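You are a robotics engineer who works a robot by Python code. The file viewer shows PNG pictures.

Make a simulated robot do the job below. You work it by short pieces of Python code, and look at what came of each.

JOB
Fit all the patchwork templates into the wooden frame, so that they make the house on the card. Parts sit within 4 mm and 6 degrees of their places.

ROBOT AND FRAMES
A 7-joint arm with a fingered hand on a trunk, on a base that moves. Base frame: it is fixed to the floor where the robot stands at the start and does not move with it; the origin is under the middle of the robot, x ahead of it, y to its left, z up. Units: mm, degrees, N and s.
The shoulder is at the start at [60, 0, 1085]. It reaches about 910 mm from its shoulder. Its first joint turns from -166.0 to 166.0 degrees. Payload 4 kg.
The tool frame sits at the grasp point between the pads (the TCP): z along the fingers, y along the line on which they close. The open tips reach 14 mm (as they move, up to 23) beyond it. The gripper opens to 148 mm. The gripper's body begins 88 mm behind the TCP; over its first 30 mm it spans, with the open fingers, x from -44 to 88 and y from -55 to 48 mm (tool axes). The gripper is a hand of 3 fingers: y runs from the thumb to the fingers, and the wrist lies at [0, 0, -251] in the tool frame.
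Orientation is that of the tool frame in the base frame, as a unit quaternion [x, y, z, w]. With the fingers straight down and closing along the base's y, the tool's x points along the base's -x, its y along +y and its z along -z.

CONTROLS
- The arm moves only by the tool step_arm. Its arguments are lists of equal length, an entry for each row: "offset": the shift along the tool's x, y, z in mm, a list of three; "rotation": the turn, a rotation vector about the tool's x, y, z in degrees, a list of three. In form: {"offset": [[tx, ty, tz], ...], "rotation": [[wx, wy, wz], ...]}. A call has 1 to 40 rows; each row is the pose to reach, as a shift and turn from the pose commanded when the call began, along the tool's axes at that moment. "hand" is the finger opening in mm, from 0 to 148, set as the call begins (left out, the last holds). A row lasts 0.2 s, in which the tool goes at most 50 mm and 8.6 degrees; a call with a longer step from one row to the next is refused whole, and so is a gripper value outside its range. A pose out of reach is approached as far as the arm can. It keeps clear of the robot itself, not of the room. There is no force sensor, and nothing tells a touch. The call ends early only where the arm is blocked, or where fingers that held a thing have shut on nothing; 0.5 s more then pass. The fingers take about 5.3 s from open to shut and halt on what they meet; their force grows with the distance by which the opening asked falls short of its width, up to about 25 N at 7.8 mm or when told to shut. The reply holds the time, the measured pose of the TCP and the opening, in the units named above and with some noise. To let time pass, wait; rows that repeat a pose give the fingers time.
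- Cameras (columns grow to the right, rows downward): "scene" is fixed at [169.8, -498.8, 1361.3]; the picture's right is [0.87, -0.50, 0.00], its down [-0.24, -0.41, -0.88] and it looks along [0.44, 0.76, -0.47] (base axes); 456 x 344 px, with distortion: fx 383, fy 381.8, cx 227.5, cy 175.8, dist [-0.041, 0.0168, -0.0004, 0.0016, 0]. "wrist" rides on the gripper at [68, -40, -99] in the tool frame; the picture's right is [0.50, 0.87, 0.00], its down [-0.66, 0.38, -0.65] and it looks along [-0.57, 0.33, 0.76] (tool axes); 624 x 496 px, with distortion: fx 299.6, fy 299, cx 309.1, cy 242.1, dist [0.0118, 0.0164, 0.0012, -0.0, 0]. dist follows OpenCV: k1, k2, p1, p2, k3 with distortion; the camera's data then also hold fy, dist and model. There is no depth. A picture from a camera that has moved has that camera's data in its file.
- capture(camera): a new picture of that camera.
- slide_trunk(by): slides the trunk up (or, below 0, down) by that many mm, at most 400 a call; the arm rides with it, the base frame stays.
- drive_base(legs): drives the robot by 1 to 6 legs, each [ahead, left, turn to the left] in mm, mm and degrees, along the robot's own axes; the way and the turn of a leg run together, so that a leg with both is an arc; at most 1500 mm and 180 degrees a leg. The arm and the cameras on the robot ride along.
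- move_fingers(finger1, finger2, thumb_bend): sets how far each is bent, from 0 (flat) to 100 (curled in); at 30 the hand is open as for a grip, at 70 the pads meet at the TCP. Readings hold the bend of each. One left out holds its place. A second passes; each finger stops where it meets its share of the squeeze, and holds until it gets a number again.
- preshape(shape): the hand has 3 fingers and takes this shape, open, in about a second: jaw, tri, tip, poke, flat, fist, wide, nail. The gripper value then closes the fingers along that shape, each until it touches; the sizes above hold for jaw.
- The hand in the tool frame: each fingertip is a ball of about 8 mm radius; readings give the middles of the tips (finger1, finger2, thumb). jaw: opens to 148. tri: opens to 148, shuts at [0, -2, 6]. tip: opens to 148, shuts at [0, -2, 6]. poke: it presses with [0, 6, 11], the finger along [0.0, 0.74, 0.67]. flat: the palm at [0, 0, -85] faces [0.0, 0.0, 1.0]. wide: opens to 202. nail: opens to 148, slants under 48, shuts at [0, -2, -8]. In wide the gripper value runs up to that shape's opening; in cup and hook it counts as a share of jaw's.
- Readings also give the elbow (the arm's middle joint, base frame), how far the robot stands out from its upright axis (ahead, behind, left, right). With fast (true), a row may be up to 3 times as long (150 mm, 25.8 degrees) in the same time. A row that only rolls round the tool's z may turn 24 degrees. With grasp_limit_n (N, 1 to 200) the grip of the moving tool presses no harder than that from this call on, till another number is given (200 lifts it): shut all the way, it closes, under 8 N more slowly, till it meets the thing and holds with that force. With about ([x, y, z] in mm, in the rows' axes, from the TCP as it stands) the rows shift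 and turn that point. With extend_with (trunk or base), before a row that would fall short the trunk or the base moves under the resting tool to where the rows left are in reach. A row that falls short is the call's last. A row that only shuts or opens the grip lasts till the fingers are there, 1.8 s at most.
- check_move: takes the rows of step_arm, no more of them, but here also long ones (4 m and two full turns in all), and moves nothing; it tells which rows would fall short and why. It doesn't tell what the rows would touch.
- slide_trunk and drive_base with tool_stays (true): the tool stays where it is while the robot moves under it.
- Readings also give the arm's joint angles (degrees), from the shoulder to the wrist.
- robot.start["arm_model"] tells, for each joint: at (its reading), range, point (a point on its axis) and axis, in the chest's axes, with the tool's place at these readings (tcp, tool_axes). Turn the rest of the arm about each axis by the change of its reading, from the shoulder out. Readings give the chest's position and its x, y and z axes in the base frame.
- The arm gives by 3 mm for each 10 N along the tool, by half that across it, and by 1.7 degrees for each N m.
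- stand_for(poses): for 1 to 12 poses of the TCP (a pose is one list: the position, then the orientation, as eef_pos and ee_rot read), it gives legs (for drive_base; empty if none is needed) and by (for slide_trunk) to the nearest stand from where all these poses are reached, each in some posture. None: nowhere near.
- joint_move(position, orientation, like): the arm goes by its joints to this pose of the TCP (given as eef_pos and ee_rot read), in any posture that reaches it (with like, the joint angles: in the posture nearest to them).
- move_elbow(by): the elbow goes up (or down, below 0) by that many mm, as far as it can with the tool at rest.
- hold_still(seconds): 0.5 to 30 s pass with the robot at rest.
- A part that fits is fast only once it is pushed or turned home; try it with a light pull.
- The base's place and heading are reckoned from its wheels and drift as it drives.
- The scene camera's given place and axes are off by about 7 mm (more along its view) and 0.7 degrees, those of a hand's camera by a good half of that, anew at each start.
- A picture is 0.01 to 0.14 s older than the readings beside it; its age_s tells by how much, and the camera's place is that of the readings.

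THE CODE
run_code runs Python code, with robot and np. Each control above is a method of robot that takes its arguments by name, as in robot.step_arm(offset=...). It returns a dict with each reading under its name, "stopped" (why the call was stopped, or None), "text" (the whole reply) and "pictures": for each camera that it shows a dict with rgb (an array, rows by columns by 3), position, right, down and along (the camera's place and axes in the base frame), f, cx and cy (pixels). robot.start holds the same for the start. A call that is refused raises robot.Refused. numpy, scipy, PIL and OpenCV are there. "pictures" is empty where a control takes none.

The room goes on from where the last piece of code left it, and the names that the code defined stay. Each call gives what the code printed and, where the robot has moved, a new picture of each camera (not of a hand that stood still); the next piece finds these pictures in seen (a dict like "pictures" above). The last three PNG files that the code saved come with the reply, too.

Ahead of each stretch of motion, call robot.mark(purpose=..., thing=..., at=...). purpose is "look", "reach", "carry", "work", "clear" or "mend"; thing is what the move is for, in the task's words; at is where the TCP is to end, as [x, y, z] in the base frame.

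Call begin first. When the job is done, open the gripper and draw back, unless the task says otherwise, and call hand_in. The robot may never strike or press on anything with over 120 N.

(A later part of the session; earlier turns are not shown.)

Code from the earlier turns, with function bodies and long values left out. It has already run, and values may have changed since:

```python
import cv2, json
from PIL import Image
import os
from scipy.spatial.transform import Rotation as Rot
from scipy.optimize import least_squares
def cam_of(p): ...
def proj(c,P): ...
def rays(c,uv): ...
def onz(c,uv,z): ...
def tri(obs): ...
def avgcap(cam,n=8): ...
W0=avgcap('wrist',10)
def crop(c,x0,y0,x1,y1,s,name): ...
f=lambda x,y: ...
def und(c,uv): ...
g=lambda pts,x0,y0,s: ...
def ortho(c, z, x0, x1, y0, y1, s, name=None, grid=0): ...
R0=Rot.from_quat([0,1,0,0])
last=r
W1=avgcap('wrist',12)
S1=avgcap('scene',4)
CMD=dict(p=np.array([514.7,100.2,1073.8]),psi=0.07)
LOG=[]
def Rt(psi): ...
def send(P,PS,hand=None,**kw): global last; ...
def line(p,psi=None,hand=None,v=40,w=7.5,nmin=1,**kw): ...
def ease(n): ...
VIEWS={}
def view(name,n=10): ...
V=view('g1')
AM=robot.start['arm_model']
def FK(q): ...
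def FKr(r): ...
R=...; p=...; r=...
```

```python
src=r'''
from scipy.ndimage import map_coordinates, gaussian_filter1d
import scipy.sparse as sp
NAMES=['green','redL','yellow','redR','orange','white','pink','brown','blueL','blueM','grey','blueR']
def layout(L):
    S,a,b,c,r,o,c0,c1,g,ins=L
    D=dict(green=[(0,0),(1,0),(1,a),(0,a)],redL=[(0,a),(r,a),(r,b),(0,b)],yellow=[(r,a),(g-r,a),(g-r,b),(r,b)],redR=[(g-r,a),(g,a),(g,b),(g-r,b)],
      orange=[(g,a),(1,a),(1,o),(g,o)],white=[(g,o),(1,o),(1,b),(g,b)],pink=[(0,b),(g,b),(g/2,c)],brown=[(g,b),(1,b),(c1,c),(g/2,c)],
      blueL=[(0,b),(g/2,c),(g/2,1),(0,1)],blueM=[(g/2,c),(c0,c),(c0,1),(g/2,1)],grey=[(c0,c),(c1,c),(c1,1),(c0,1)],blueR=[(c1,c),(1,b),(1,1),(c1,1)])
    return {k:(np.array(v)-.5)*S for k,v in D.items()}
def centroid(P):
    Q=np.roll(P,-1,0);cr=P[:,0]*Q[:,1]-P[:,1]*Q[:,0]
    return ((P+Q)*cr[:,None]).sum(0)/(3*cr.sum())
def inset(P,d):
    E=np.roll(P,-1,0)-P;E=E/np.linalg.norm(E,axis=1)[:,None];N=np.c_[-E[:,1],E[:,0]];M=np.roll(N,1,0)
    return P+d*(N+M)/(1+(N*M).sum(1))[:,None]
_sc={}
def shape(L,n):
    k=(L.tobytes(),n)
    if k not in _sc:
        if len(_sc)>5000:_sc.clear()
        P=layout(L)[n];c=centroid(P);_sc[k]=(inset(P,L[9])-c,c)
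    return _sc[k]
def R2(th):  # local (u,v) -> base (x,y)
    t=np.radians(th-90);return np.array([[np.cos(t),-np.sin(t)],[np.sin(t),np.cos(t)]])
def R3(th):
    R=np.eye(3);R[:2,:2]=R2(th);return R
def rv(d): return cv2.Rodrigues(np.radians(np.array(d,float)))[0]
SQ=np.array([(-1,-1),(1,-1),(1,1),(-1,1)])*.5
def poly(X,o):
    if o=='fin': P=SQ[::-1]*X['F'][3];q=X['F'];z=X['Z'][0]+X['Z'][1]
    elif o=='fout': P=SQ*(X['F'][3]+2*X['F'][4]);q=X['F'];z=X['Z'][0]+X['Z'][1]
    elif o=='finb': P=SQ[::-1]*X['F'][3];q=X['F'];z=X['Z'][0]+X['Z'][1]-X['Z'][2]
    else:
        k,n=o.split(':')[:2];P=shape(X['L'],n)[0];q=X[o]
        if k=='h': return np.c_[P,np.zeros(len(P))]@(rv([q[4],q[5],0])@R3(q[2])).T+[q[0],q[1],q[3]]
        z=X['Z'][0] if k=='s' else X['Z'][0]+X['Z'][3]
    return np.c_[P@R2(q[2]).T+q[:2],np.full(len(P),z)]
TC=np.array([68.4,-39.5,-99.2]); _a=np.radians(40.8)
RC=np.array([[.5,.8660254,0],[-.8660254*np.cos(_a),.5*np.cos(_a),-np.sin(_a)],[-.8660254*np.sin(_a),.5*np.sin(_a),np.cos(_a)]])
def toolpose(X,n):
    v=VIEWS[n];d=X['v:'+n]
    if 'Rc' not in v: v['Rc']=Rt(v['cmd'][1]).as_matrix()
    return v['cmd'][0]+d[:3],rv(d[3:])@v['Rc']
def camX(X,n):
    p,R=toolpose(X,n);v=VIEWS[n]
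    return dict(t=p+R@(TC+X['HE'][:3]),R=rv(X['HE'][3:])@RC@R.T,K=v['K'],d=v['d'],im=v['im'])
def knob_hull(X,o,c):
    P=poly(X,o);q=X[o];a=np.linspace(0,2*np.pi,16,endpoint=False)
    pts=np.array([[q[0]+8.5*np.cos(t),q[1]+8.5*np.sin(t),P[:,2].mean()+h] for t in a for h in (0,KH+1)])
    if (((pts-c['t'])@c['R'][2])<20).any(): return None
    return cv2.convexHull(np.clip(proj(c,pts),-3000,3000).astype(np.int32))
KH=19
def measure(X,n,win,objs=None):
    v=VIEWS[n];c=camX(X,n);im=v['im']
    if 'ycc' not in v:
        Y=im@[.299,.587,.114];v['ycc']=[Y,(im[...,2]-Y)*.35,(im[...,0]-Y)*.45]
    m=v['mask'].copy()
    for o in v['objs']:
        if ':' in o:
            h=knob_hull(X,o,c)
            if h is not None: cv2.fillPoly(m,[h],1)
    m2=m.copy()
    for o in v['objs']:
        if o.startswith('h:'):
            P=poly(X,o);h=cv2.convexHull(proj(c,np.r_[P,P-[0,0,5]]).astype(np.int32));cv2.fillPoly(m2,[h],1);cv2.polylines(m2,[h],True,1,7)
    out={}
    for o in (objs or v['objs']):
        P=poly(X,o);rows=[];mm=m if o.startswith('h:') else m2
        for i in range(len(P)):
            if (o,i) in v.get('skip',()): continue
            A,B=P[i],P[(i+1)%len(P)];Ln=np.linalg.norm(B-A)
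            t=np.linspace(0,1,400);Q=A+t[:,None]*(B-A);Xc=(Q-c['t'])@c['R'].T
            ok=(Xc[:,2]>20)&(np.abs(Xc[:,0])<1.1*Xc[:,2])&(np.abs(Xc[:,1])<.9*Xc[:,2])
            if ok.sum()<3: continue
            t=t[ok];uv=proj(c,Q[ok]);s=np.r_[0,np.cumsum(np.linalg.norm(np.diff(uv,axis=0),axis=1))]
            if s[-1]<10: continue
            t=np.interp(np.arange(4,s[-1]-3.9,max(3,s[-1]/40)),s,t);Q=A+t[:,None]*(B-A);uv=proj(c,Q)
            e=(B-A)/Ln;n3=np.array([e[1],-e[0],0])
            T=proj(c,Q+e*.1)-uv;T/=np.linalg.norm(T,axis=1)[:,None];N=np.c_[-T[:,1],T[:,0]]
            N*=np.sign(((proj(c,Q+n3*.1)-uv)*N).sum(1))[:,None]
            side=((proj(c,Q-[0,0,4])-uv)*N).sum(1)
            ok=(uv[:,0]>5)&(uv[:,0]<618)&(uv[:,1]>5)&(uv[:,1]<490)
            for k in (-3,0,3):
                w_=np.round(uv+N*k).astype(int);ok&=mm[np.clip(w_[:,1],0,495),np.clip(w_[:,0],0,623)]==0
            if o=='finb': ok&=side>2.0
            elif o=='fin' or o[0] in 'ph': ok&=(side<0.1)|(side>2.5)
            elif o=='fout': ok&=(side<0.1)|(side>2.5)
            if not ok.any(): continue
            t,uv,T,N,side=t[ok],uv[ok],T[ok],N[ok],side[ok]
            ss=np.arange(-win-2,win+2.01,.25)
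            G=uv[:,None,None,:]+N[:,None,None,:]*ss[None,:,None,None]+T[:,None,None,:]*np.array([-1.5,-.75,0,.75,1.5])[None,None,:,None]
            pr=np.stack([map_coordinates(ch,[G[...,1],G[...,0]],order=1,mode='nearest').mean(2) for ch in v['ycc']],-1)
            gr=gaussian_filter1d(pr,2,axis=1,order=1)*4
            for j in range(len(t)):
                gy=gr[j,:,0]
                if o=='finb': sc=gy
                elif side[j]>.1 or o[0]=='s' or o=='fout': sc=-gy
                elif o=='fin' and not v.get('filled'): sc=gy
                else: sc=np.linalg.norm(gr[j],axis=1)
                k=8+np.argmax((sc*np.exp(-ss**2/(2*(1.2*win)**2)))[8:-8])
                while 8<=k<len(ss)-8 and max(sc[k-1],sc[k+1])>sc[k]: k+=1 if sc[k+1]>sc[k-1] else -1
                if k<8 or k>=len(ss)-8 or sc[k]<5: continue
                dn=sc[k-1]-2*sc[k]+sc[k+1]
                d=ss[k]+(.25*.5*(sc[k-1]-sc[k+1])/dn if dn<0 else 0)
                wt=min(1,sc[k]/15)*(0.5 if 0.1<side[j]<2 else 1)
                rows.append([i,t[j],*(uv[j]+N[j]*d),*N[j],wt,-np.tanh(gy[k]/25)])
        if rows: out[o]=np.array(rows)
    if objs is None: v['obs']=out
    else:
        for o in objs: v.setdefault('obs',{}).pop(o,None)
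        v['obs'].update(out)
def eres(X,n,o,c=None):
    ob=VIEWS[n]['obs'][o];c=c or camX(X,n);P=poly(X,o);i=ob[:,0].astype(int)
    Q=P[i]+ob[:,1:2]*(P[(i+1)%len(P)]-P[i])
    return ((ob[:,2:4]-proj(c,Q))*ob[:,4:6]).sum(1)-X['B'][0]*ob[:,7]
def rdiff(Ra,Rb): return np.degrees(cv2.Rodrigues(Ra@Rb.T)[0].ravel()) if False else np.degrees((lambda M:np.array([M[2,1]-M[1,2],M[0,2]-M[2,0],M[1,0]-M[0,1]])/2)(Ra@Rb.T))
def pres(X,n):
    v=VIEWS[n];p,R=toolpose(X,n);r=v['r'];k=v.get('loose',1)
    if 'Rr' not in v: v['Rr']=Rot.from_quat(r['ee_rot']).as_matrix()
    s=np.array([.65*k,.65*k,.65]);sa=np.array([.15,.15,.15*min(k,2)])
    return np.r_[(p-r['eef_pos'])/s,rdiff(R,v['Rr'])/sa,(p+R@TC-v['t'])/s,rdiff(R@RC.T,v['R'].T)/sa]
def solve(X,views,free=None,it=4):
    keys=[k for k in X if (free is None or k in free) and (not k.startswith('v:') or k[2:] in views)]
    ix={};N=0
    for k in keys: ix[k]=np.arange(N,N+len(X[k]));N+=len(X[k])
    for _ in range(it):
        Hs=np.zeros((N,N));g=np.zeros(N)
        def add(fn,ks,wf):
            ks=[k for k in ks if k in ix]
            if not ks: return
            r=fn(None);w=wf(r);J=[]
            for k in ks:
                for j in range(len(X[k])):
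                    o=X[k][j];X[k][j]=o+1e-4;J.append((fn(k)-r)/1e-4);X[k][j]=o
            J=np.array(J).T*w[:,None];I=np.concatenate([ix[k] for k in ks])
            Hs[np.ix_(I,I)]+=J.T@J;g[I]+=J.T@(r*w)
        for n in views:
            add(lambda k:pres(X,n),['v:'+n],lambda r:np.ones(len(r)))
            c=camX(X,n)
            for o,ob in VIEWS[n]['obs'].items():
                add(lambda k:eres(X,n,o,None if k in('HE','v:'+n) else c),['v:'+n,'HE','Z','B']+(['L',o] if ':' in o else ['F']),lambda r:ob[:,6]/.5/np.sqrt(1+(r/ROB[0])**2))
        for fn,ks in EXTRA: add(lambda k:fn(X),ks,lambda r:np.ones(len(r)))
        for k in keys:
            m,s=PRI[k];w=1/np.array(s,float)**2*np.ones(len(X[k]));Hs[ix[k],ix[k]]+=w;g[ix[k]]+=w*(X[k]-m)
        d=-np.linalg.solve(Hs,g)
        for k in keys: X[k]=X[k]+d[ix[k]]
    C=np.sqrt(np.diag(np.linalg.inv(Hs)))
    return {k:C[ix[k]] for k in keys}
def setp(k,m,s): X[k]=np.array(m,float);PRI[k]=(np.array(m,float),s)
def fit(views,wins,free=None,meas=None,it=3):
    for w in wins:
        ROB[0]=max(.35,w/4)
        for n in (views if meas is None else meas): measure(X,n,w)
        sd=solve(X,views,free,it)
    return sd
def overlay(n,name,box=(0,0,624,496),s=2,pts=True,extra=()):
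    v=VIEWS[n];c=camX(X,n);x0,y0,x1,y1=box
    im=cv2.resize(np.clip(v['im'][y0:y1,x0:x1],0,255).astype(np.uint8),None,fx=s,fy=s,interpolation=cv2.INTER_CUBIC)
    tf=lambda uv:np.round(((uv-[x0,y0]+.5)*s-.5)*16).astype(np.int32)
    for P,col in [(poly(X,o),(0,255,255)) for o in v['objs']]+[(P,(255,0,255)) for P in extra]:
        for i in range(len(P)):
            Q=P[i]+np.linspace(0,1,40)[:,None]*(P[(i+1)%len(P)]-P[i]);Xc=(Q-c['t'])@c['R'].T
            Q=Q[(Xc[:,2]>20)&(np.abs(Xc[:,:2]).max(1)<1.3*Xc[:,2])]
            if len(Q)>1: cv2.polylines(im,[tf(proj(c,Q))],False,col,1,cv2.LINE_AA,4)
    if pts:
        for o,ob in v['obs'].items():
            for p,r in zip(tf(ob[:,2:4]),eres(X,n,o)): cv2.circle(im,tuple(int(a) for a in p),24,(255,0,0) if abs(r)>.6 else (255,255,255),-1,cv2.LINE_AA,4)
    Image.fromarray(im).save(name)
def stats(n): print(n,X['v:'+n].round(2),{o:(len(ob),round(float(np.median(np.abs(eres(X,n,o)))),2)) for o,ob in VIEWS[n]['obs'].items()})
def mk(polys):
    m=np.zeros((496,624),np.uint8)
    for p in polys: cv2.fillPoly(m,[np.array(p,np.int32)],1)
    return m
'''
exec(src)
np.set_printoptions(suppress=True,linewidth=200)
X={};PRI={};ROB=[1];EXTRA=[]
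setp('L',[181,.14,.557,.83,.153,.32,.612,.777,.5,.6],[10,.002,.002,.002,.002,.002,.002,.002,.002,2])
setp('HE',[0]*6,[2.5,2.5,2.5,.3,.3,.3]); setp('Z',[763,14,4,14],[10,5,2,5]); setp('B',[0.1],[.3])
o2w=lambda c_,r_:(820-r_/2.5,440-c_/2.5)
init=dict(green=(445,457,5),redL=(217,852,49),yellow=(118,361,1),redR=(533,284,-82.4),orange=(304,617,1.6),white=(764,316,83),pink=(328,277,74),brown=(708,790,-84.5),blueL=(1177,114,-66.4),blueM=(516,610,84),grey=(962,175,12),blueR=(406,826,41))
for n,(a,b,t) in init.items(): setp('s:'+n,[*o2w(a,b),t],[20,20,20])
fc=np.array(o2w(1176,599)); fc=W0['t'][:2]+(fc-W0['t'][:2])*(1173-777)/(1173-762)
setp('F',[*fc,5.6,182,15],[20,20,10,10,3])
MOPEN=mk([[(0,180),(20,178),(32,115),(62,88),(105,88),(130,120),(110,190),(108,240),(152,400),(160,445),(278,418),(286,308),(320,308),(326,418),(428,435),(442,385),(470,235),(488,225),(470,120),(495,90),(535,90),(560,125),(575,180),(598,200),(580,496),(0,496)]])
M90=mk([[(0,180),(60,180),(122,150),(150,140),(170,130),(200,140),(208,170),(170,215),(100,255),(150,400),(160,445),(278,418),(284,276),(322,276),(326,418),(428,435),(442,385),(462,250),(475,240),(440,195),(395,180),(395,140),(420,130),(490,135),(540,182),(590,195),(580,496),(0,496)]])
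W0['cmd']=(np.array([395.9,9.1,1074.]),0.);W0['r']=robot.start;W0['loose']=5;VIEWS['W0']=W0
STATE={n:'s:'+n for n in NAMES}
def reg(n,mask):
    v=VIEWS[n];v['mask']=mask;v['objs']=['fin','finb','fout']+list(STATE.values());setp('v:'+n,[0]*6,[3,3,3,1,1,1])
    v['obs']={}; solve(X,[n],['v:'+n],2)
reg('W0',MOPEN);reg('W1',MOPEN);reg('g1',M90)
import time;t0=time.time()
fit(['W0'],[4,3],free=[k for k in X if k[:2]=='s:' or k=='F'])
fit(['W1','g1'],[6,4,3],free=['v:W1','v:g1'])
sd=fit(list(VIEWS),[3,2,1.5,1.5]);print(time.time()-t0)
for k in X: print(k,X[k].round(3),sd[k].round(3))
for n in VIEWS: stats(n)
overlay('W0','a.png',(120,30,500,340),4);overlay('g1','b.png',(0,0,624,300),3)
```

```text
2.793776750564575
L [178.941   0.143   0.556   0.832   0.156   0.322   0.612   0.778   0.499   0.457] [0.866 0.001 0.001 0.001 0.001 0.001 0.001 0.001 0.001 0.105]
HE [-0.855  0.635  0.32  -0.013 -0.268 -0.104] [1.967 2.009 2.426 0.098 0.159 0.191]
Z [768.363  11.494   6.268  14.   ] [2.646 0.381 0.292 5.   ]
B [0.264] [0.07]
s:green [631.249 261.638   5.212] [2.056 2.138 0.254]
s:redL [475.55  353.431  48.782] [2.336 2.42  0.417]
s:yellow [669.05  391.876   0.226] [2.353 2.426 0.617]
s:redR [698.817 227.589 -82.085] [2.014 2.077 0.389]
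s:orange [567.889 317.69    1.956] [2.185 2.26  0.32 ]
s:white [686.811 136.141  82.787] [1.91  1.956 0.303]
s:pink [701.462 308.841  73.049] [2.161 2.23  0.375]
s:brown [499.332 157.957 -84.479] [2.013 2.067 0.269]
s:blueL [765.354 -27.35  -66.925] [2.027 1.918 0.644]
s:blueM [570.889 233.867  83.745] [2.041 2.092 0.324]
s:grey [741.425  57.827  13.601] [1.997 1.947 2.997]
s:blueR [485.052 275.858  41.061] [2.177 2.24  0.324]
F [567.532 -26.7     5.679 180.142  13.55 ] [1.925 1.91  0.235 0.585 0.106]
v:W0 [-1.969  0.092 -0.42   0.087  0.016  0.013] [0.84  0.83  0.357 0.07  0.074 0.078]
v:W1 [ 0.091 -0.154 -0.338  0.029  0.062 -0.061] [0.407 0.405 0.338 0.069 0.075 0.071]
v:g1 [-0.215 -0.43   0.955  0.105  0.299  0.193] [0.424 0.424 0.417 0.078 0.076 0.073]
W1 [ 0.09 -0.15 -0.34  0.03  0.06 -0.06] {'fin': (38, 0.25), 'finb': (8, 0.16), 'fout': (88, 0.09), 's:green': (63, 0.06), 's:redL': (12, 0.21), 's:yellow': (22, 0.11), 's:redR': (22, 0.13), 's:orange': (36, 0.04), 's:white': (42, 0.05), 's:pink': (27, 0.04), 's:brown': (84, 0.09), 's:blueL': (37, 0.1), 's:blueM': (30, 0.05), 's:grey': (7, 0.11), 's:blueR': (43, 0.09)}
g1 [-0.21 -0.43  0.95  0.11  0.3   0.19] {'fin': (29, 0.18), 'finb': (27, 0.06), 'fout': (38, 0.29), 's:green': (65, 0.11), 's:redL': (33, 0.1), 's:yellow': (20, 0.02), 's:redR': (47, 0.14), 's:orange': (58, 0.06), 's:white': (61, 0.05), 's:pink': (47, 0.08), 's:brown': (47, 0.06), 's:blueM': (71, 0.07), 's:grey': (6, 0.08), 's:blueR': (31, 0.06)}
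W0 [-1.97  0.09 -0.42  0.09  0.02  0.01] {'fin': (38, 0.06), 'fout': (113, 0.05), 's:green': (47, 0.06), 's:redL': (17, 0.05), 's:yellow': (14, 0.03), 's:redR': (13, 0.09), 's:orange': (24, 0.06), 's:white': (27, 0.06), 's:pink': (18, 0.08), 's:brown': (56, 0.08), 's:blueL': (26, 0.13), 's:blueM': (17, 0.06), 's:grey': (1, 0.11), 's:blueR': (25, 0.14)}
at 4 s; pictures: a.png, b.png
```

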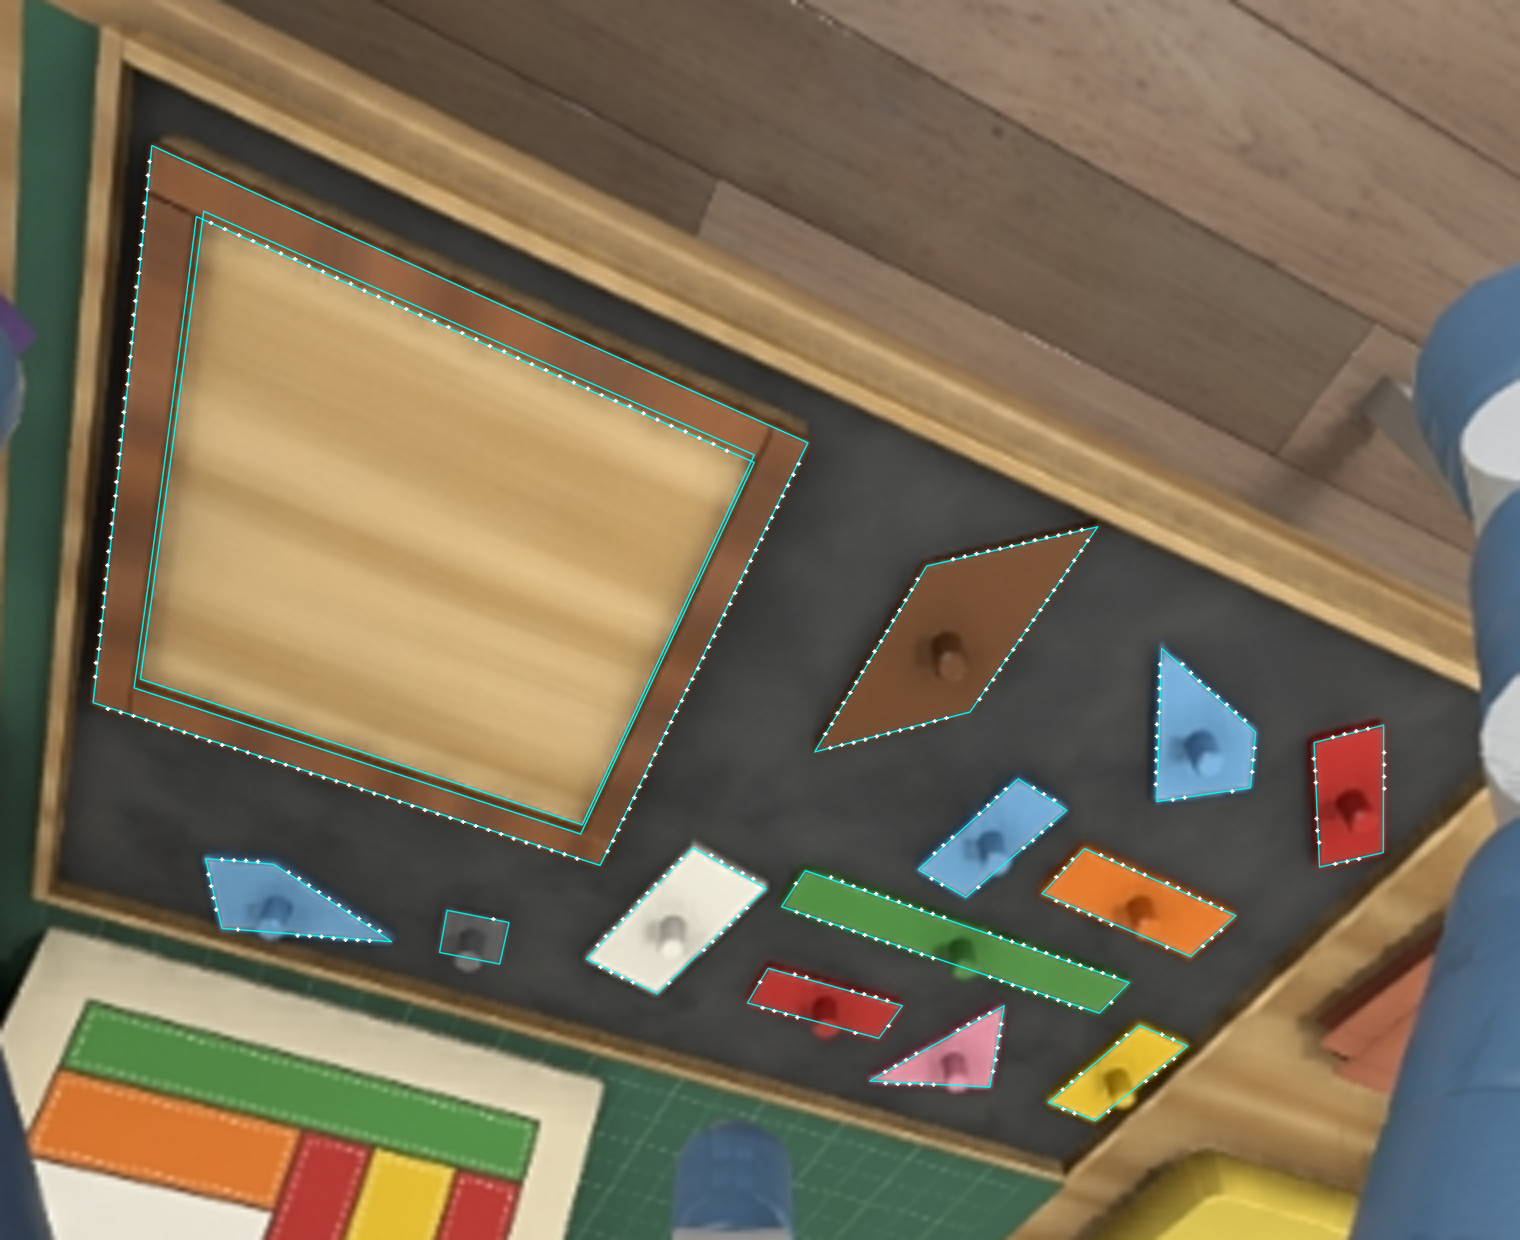

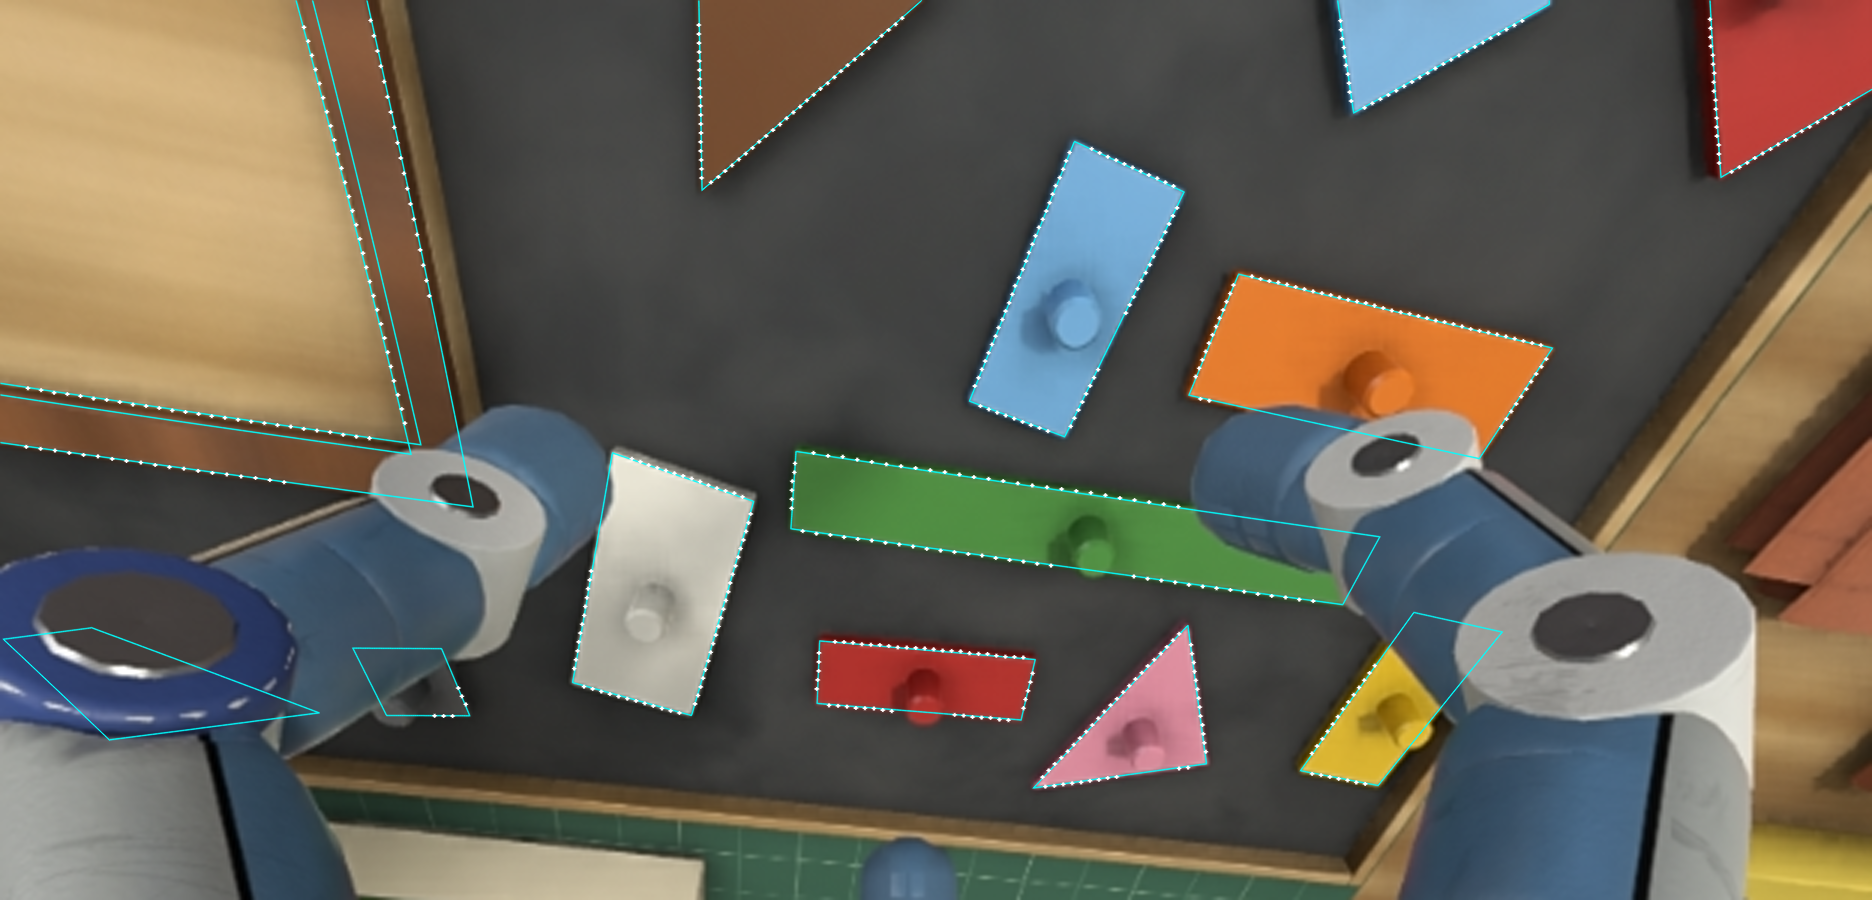

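```python
q=X['s:green']
r=line([q[0]-3,q[1]-2,825],-25,hand=32,v=25)
V=view('g2')
def circ(x,y,z,r_,n=24):
    a=np.linspace(0,2*np.pi,n,endpoint=False);return np.c_[x+r_*np.cos(a),y+r_*np.sin(a),np.full(n,z)]
def sph(c,P,r_,n=24):
    d=P-c['t'];D=np.linalg.norm(d);d=d/D;a=np.cross(d,[0,0,1]);a/=np.linalg.norm(a);b=np.cross(d,a);t=np.linspace(0,2*np.pi,n,endpoint=False)
    return P-d*r_*r_/D+r_*np.sqrt(1-(r_/D)**2)*(np.cos(t)[:,None]*a+np.sin(t)[:,None]*b)
def tips(n,r_=8):
    p,R=toolpose(X,n);c=camX(X,n);return [sph(c,p+R@np.array(t),r_) for t in VIEWS[n]['r']['fingertips']]
reg('g2',M90)
kn=[circ(*X['s:'+n][:2],X['Z'][0]+h,6) for n in NAMES for h in (0,16)]
overlay('g2','a.png',(0,0,624,496),3,extra=tips('g2')+kn)
overlay('g1','b.png',(120,40,520,340),4,pts=False,extra=tips('g1')+kn)
```

```text
t 5.5 cmd [628.2 259.6 825. ] -25.0 err [ 1.1 -1.4 -1.7] [-0.02 -0.11 -0.18] w 31.2 tips [[20.2, 12.5, 5.6], [-21.3, 12.1, 6.2], [-0.7, -23.9, 6.3]] j [-22.6, 42.4, -2.7, 99.9, 2.9, 37.7, -46.6]
at 5 s; pictures: scene, wrist, a.png, b.png
```

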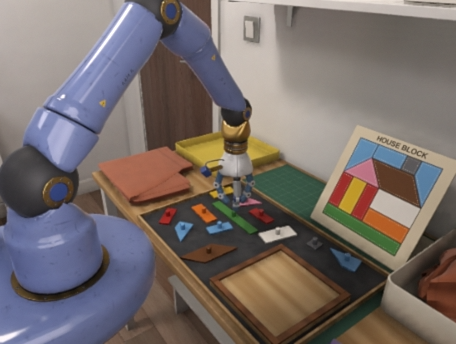

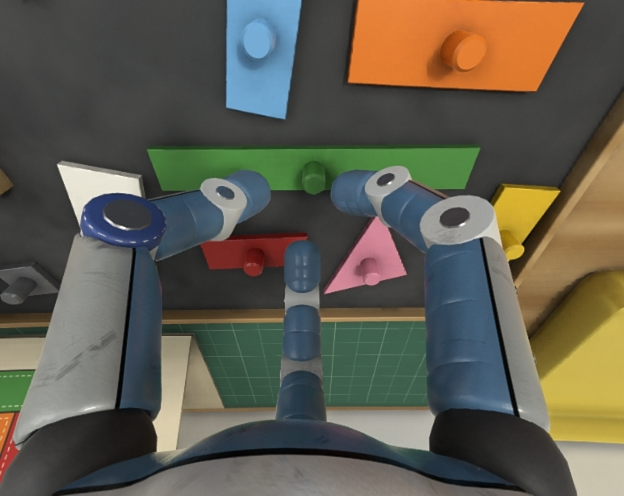

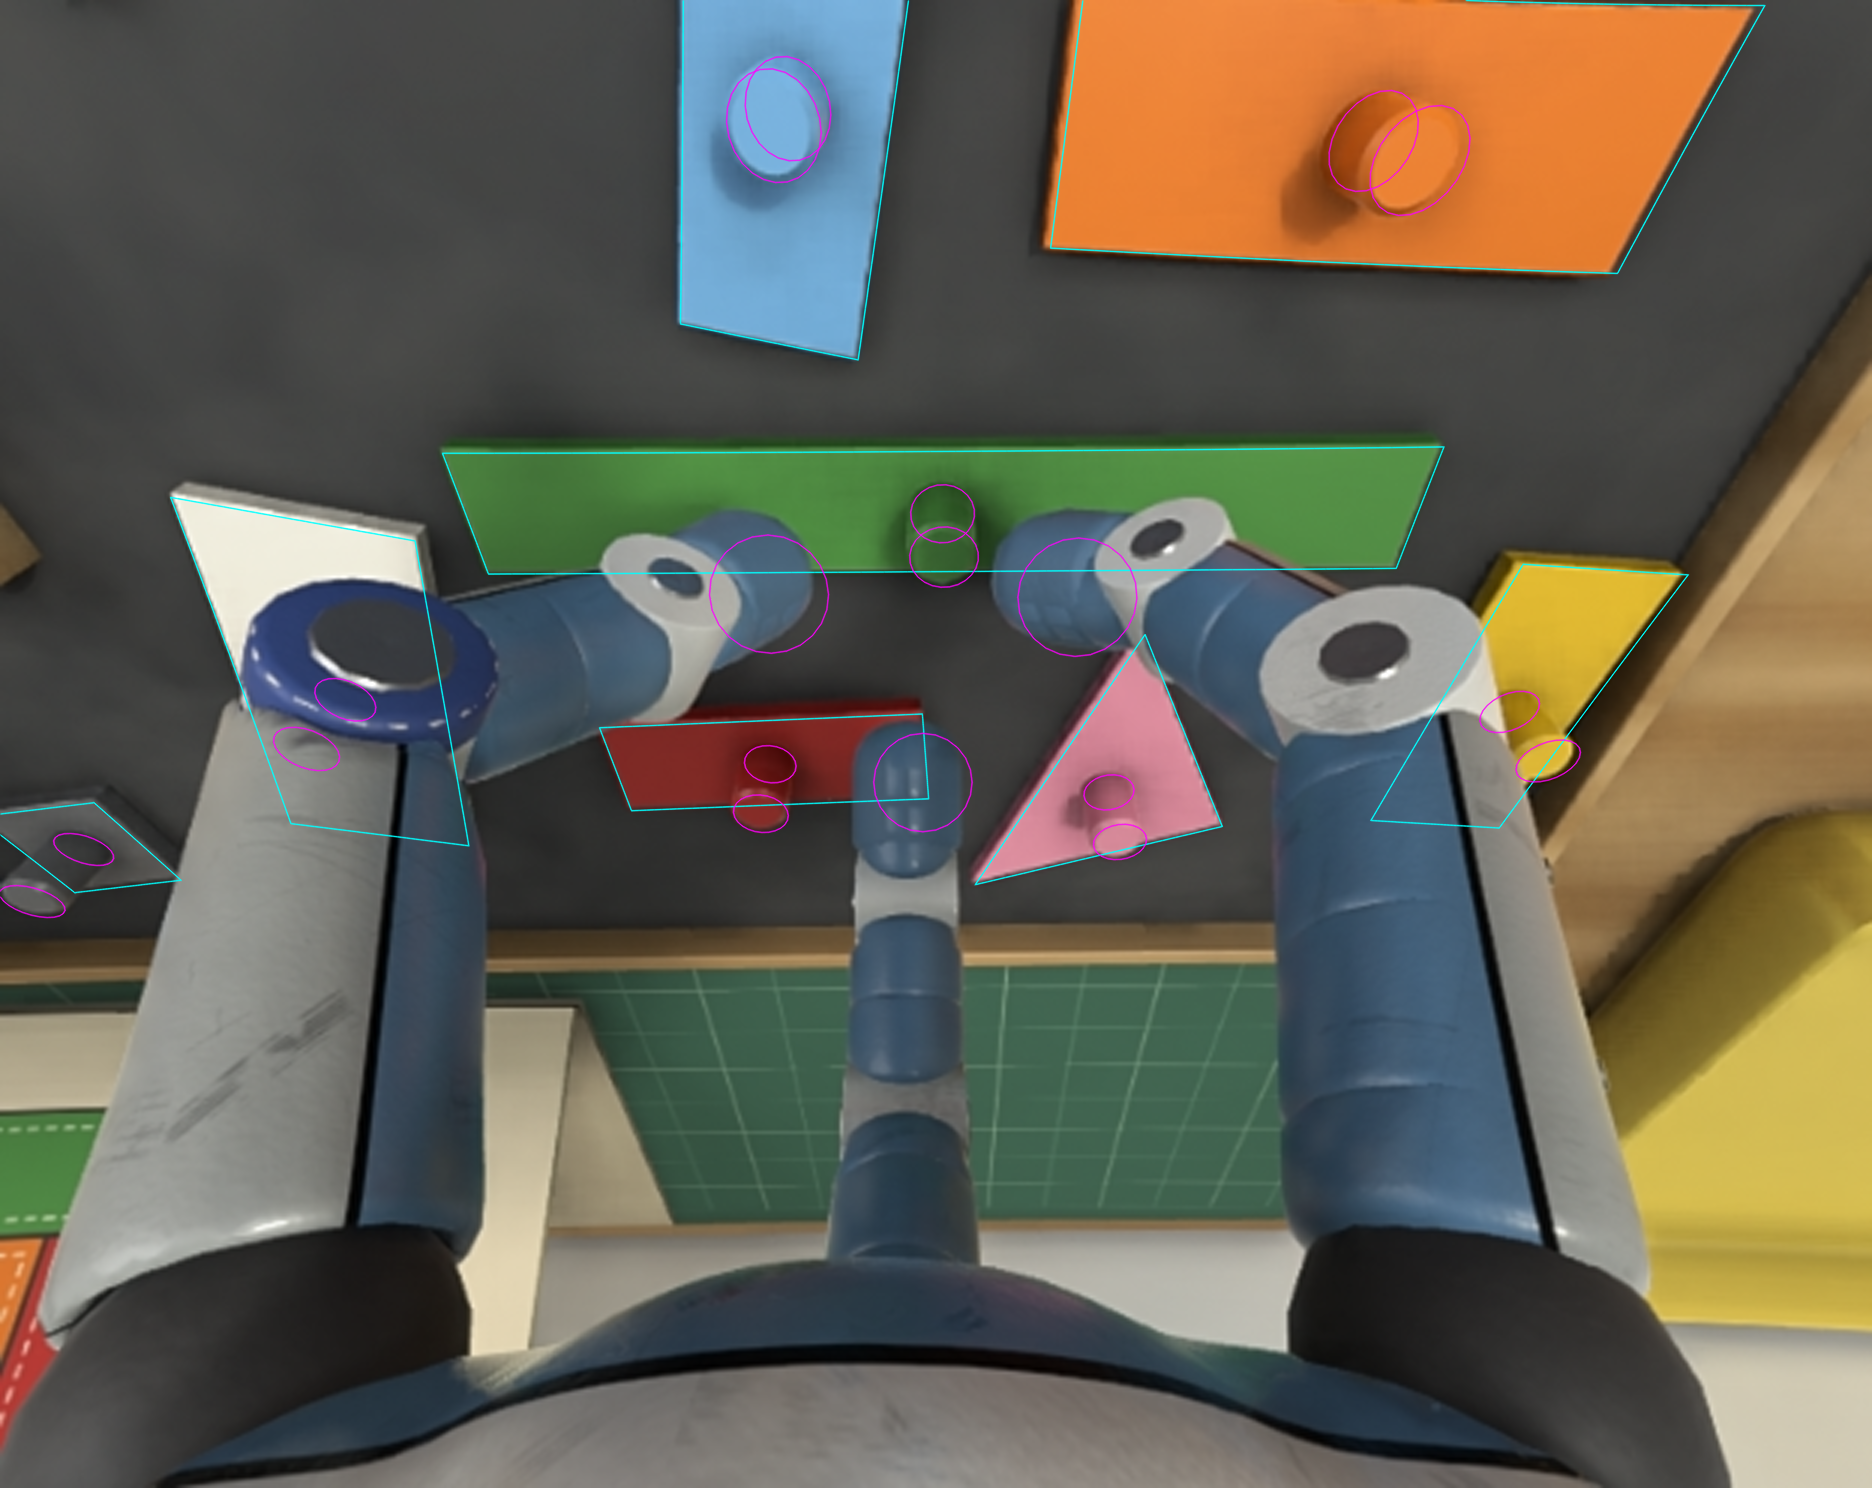

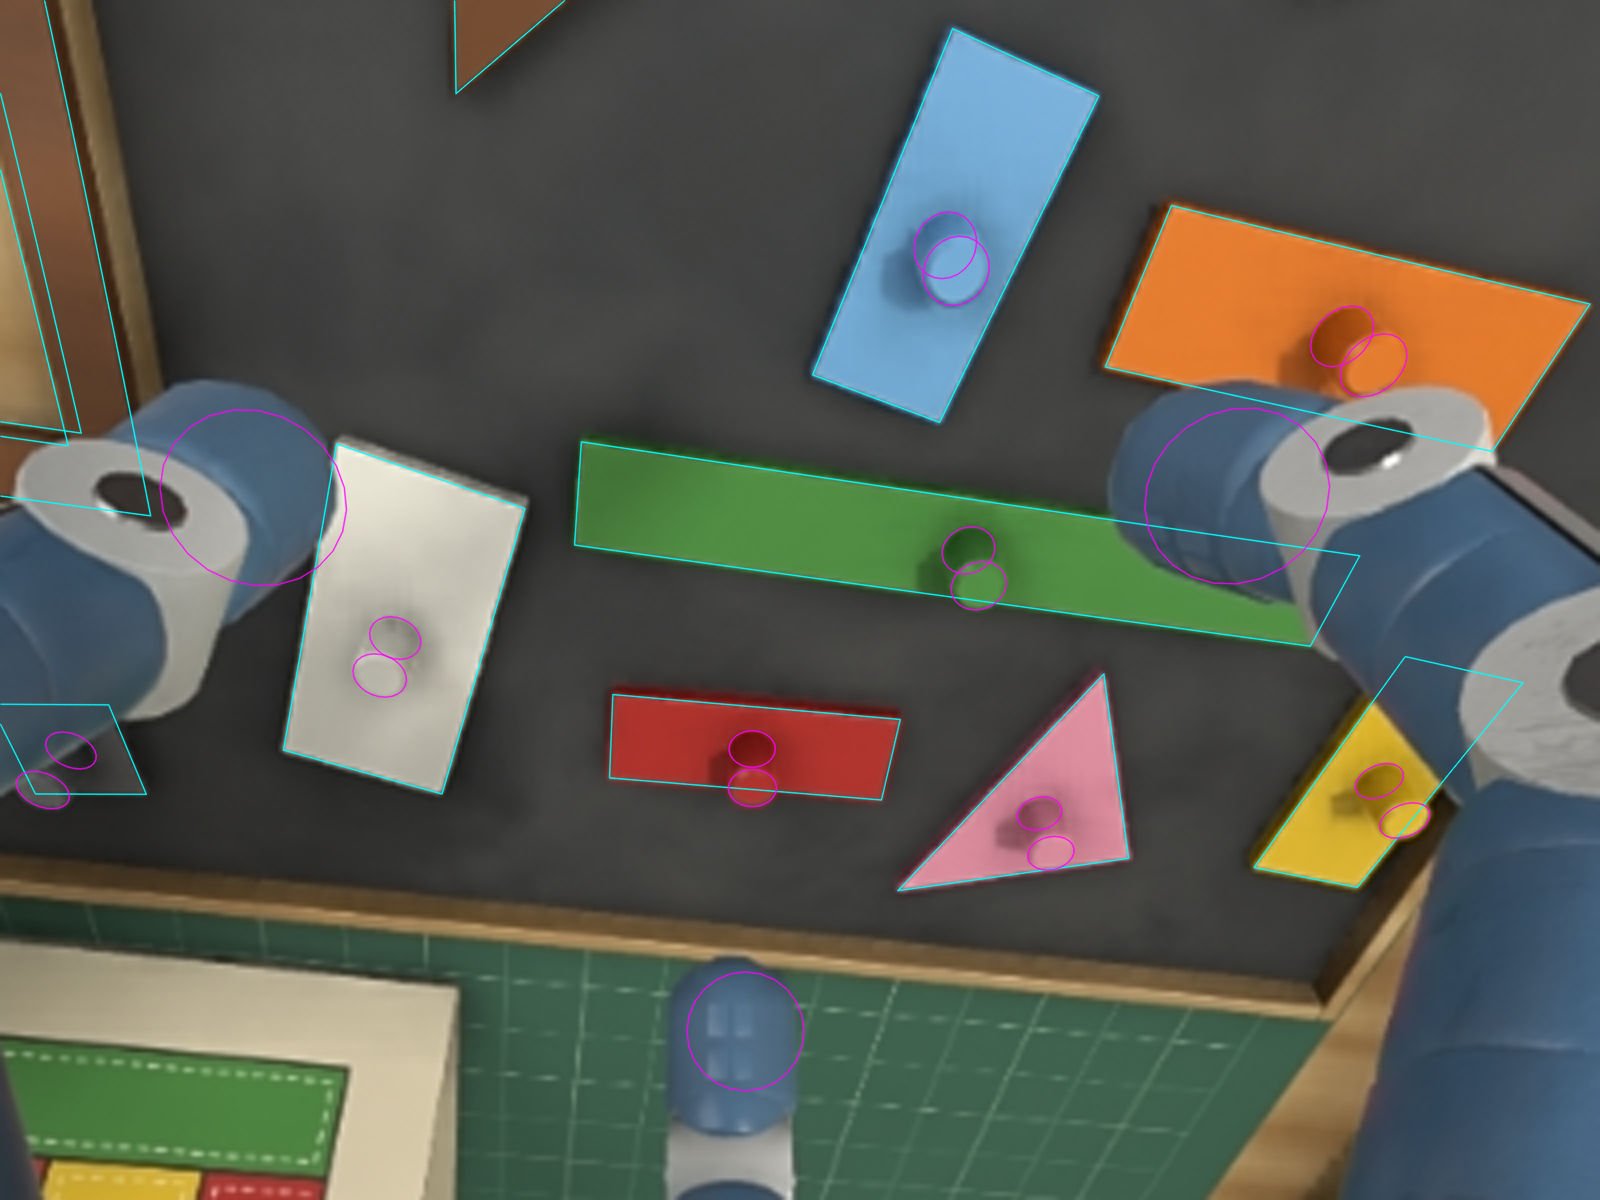

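```python
M32=mk([[(0,450),(20,400),(74,230),(78,205),(100,190),(135,190),(155,196),(196,186),(200,175),(222,174),(240,166),(262,170),(274,186),(268,212),(242,224),(228,243),(162,264),(166,420),(160,445),(274,418),(281,250),(292,237),(314,237),(324,252),(330,418),(428,435),(422,380),(422,255),(378,222),(335,210),(327,190),(338,168),(372,166),(395,162),(412,168),(414,178),(450,193),(485,194),(500,215),(552,425),(580,496),(0,496)]])
VIEWS['g2']['mask']=M32
fit(['g2'],[5,3,2],free=['v:g2'])
def camT(X): return dict(t=TC+X['HE'][:3],R=rv(X['HE'][3:])@RC,K=W1['K'],d=W1['d'])
TD=np.array([[.8660254,.5,0],[-.8660254,.5,0],[0,-1,0]])
TIPOBS=[]
c=camT(X)
rng={('W1',0):(190,300),('W1',1):(190,350),('W1',2):(240,350),('g1',0):(130,270),('g1',1):(190,350),('g1',2):(270,410),('g2',0):(110,260),('g2',1):(190,350),('g2',2):(280,430)}
tiles=[]
for (n,i),(a0,a1) in rng.items():
    w={'W1':148,'g1':90,'g2':32}[n];P=TD[i]*(8+w/2)+[0,0,6]
    c2=dict(c);c2['t']=c['t']+c['R'].T@np.array([2.6,2.3,0])
    ce=proj(c2,P)[0];ol=proj(c2,sph(c2,P,8.3,48));ang=np.degrees(np.arctan2(*(ol-ce).T[::-1]))%360
    ol=ol[((ang-a0)%360)<(a1-a0)];pts=[]
    for p in ol:
        N=(p-ce)/np.linalg.norm(p-ce);ss=np.arange(-5,5.01,.2);G=p+ss[:,None]*N
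        pr=np.stack([map_coordinates(VIEWS[n]['im'][...,k],[G[:,1],G[:,0]],order=1) for k in range(3)],1)
        g_=np.linalg.norm(gaussian_filter1d(pr,3,axis=0,order=1),axis=1);pts.append(G[np.argmax(g_)])
    pts=np.array(pts);TIPOBS.append((P,np.c_[und(c,pts),np.ones(len(pts))]))
    x0,y0=(ce-40).astype(int);im=cv2.resize(VIEWS[n]['im'][y0:y0+80,x0:x0+80].astype(np.uint8),None,fx=5,fy=5,interpolation=cv2.INTER_CUBIC)
    for p in pts: cv2.circle(im,tuple(int(a) for a in (p-[x0,y0]+.5)*5),2,(255,255,0),-1)
    tiles.append(im)
Image.fromarray(np.vstack([np.hstack(tiles[i:i+3]) for i in (0,3,6)])).save('a.png')
def tipres(he,rad):
    t=TC+he[:3];R=rv(he[3:])@RC;out=[]
    for P,d in TIPOBS:
        d=d@R;d/=np.linalg.norm(d,axis=1)[:,None];out.append(np.linalg.norm(np.cross(P-t,d),axis=1)-rad)
    return np.concatenate(out)
sd=fit(list(VIEWS),[1.5,1.5]);print(X['HE'],sd['HE'],X['Z'],X['L'],X['F'],X['B'])
s=least_squares(lambda x:tipres(np.r_[x[:3],X['HE'][3:]],x[3]),[0,0,0,8],loss='soft_l1',f_scale=.2);print(s.x,np.std(s.fun))
s=least_squares(lambda x:tipres(x[:6],x[6]),[0,0,0,0,0,0,8],loss='soft_l1',f_scale=.2);print(s.x,np.std(s.fun))
```

```text
[ 0.44675983  0.76066537  0.23142761 -0.05080397 -0.23251963 -0.09963983] [1.69682531 1.87025144 2.42515586 0.07579456 0.14335402 0.1739375 ] [767.41386277  11.60757038   6.20687847  14.        ] [179.72855475   0.14413445   0.5564693    0.83283092   0.1558442    0.32268306   0.61190924   0.77765581   0.50006691   0.43522627] [566.2000712  -27.09237726   5.64486566 180.61642539  13.60920286] [0.20814724]
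[ 0.23894573  3.44775585 -2.49959756  8.5964336 ] 0.5116246602615319
[-0.06886554  3.24467061 -2.89818131 -0.19653558 -0.38646874 -0.04862546  8.57517752] 0.5023779566551245
at 5 s; pictures: a.png
```

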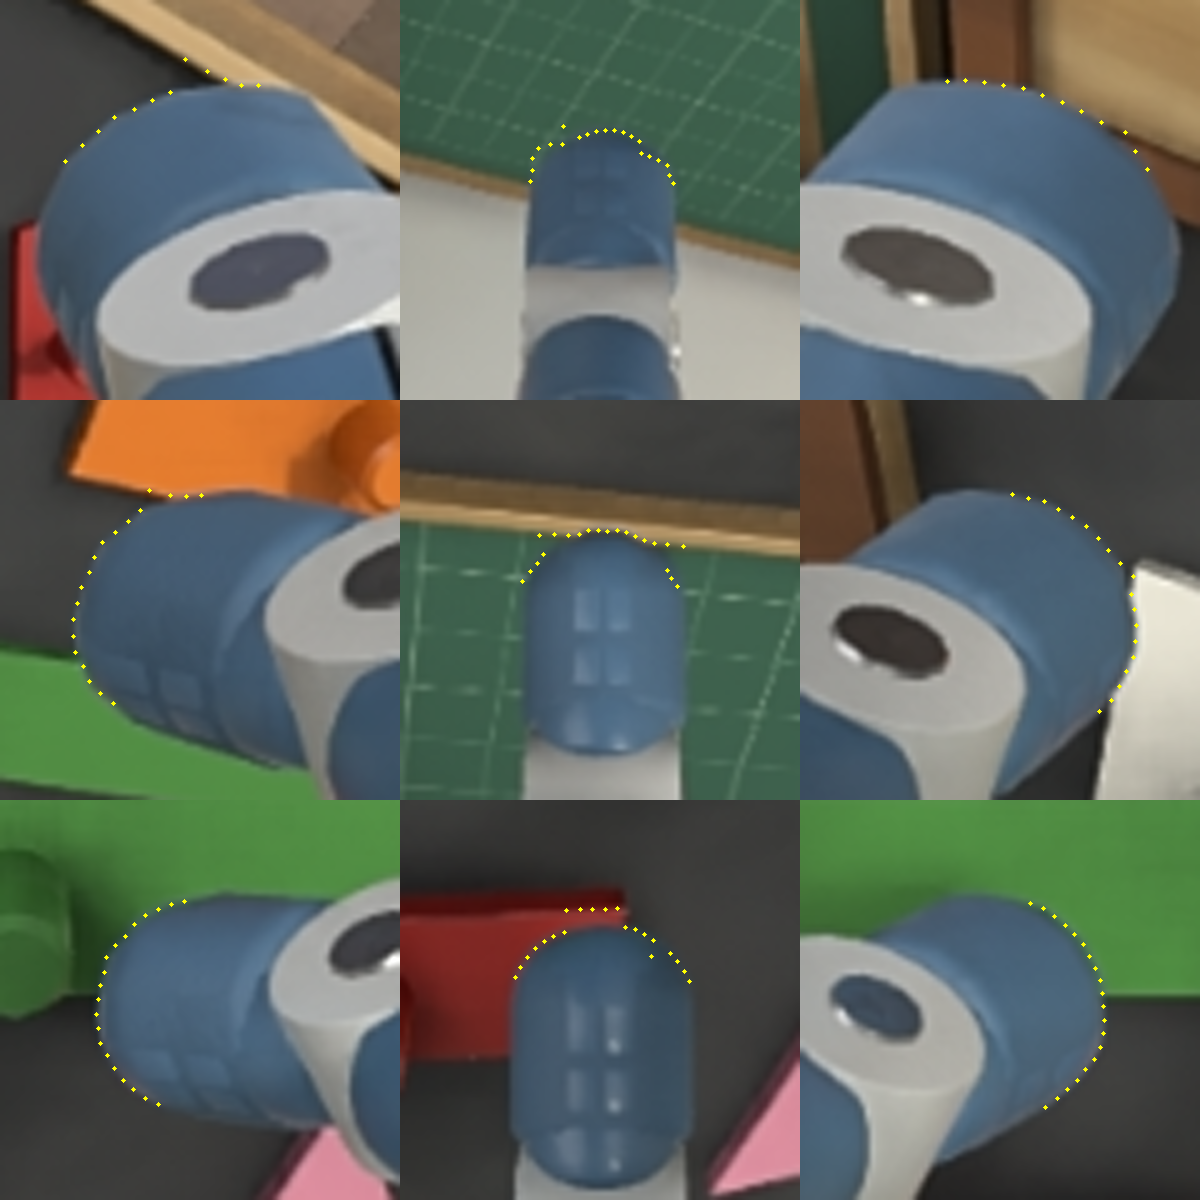

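```python
PRI['HE']=(np.array([.2,3.4,-2.5,0,0,0]),[.6,.6,.6,.3,.3,.3])
solve(X,list(VIEWS),None,3)
sd=fit(list(VIEWS),[1.5,1.5]);print(X['HE'].round(2),sd['HE'].round(2),X['Z'],X['L'],X['F'],X['B'])
for n in VIEWS: stats(n)
q=X['s:green'];print(q,sd['s:green'])
r=line([q[0],q[1],X['Z'][0]+17],-25,v=15)
V=view('g3');reg('g3',M32);fit(['g3'],[5,3,2],free=['v:g3']);stats('g3')
p,R=toolpose(X,'g3');print('knob in tool',R.T@(np.r_[q[:2],X['Z'][0]]-p))
overlay('g3','a.png',(130,80,500,330),4,extra=tips('g3'))
```

```text
[ 0.23  3.33 -2.48 -0.04 -0.12 -0.22] [0.58 0.59 0.6  0.07 0.12 0.15] [770.02003504  11.61209053   6.19984724  14.        ] [179.81627302   0.14412278   0.5564799    0.83283951   0.15584738   0.32268484   0.61192351   0.77769563   0.50006826   0.4354152 ] [566.56340685 -24.98158496   5.46982948 180.70029647  13.62055441] [0.20951027]
W1 [ 0.19 -0.21 -0.32  0.04  0.05 -0.09] {'fin': (38, 0.22), 'finb': (8, 0.18), 'fout': (88, 0.09), 's:green': (63, 0.05), 's:redL': (12, 0.21), 's:yellow': (23, 0.09), 's:redR': (22, 0.13), 's:orange': (36, 0.06), 's:white': (42, 0.07), 's:pink': (27, 0.04), 's:brown': (84, 0.13), 's:blueL': (37, 0.1), 's:blueM': (29, 0.03), 's:grey': (6, 0.14), 's:blueR': (44, 0.07)}
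g1 [-0.16 -0.72  0.49  0.11  0.3   0.17] {'fin': (29, 0.16), 'finb': (27, 0.06), 'fout': (38, 0.32), 's:green': (66, 0.08), 's:redL': (33, 0.09), 's:yellow': (21, 0.04), 's:redR': (47, 0.16), 's:orange': (58, 0.1), 's:white': (61, 0.06), 's:pink': (47, 0.07), 's:brown': (47, 0.06), 's:blueM': (71, 0.06), 's:grey': (6, 0.07), 's:blueR': (31, 0.06)}
W0 [-2.44  0.21 -0.35  0.1   0.02 -0.01] {'fin': (38, 0.07), 'fout': (113, 0.06), 's:green': (47, 0.06), 's:redL': (18, 0.05), 's:yellow': (14, 0.03), 's:redR': (15, 0.09), 's:orange': (24, 0.04), 's:white': (27, 0.07), 's:pink': (18, 0.08), 's:brown': (57, 0.1), 's:blueL': (26, 0.13), 's:blueM': (17, 0.08), 's:grey': (1, 0.08), 's:blueR': (25, 0.15)}
g2 [ 1.15 -1.4  -1.01 -0.05 -0.04 -0.1 ] {'s:green': (68, 0.09), 's:yellow': (41, 0.05), 's:redR': (34, 0.16), 's:orange': (96, 0.06), 's:white': (43, 0.06), 's:pink': (56, 0.1), 's:blueM': (76, 0.08), 's:grey': (22, 0.08)}
[631.42613486 264.02242931   5.0300711 ] [0.74286898 0.76365579 0.18872418]
t 6.7 cmd [631.4 264.  787. ] -25.0 err [ 1.1  0.3 -0.2] [ 0.06 -0.25 -0.18] w 31.6 tips [[20.1, 10.8, 6.2], [-21.3, 12.1, 6.2], [-0.7, -23.9, 6.3]] j [-22.7, 47.6, -2.2, 98.3, 2.9, 34.0, -46.3]
g3 [ 0.36 -0.03 -0.3   0.1  -0.09  0.  ] {'s:green': (44, 0.16), 's:yellow': (56, 0.08), 's:redR': (62, 0.18), 's:orange': (86, 0.13), 's:white': (40, 0.04), 's:pink': (68, 0.14), 's:blueM': (76, 0.15), 's:grey': (2, 0.33)}
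knob in tool [ 0.34560626 -0.16453413 16.69719501]
at 7 s; pictures: scene, wrist, a.png
```

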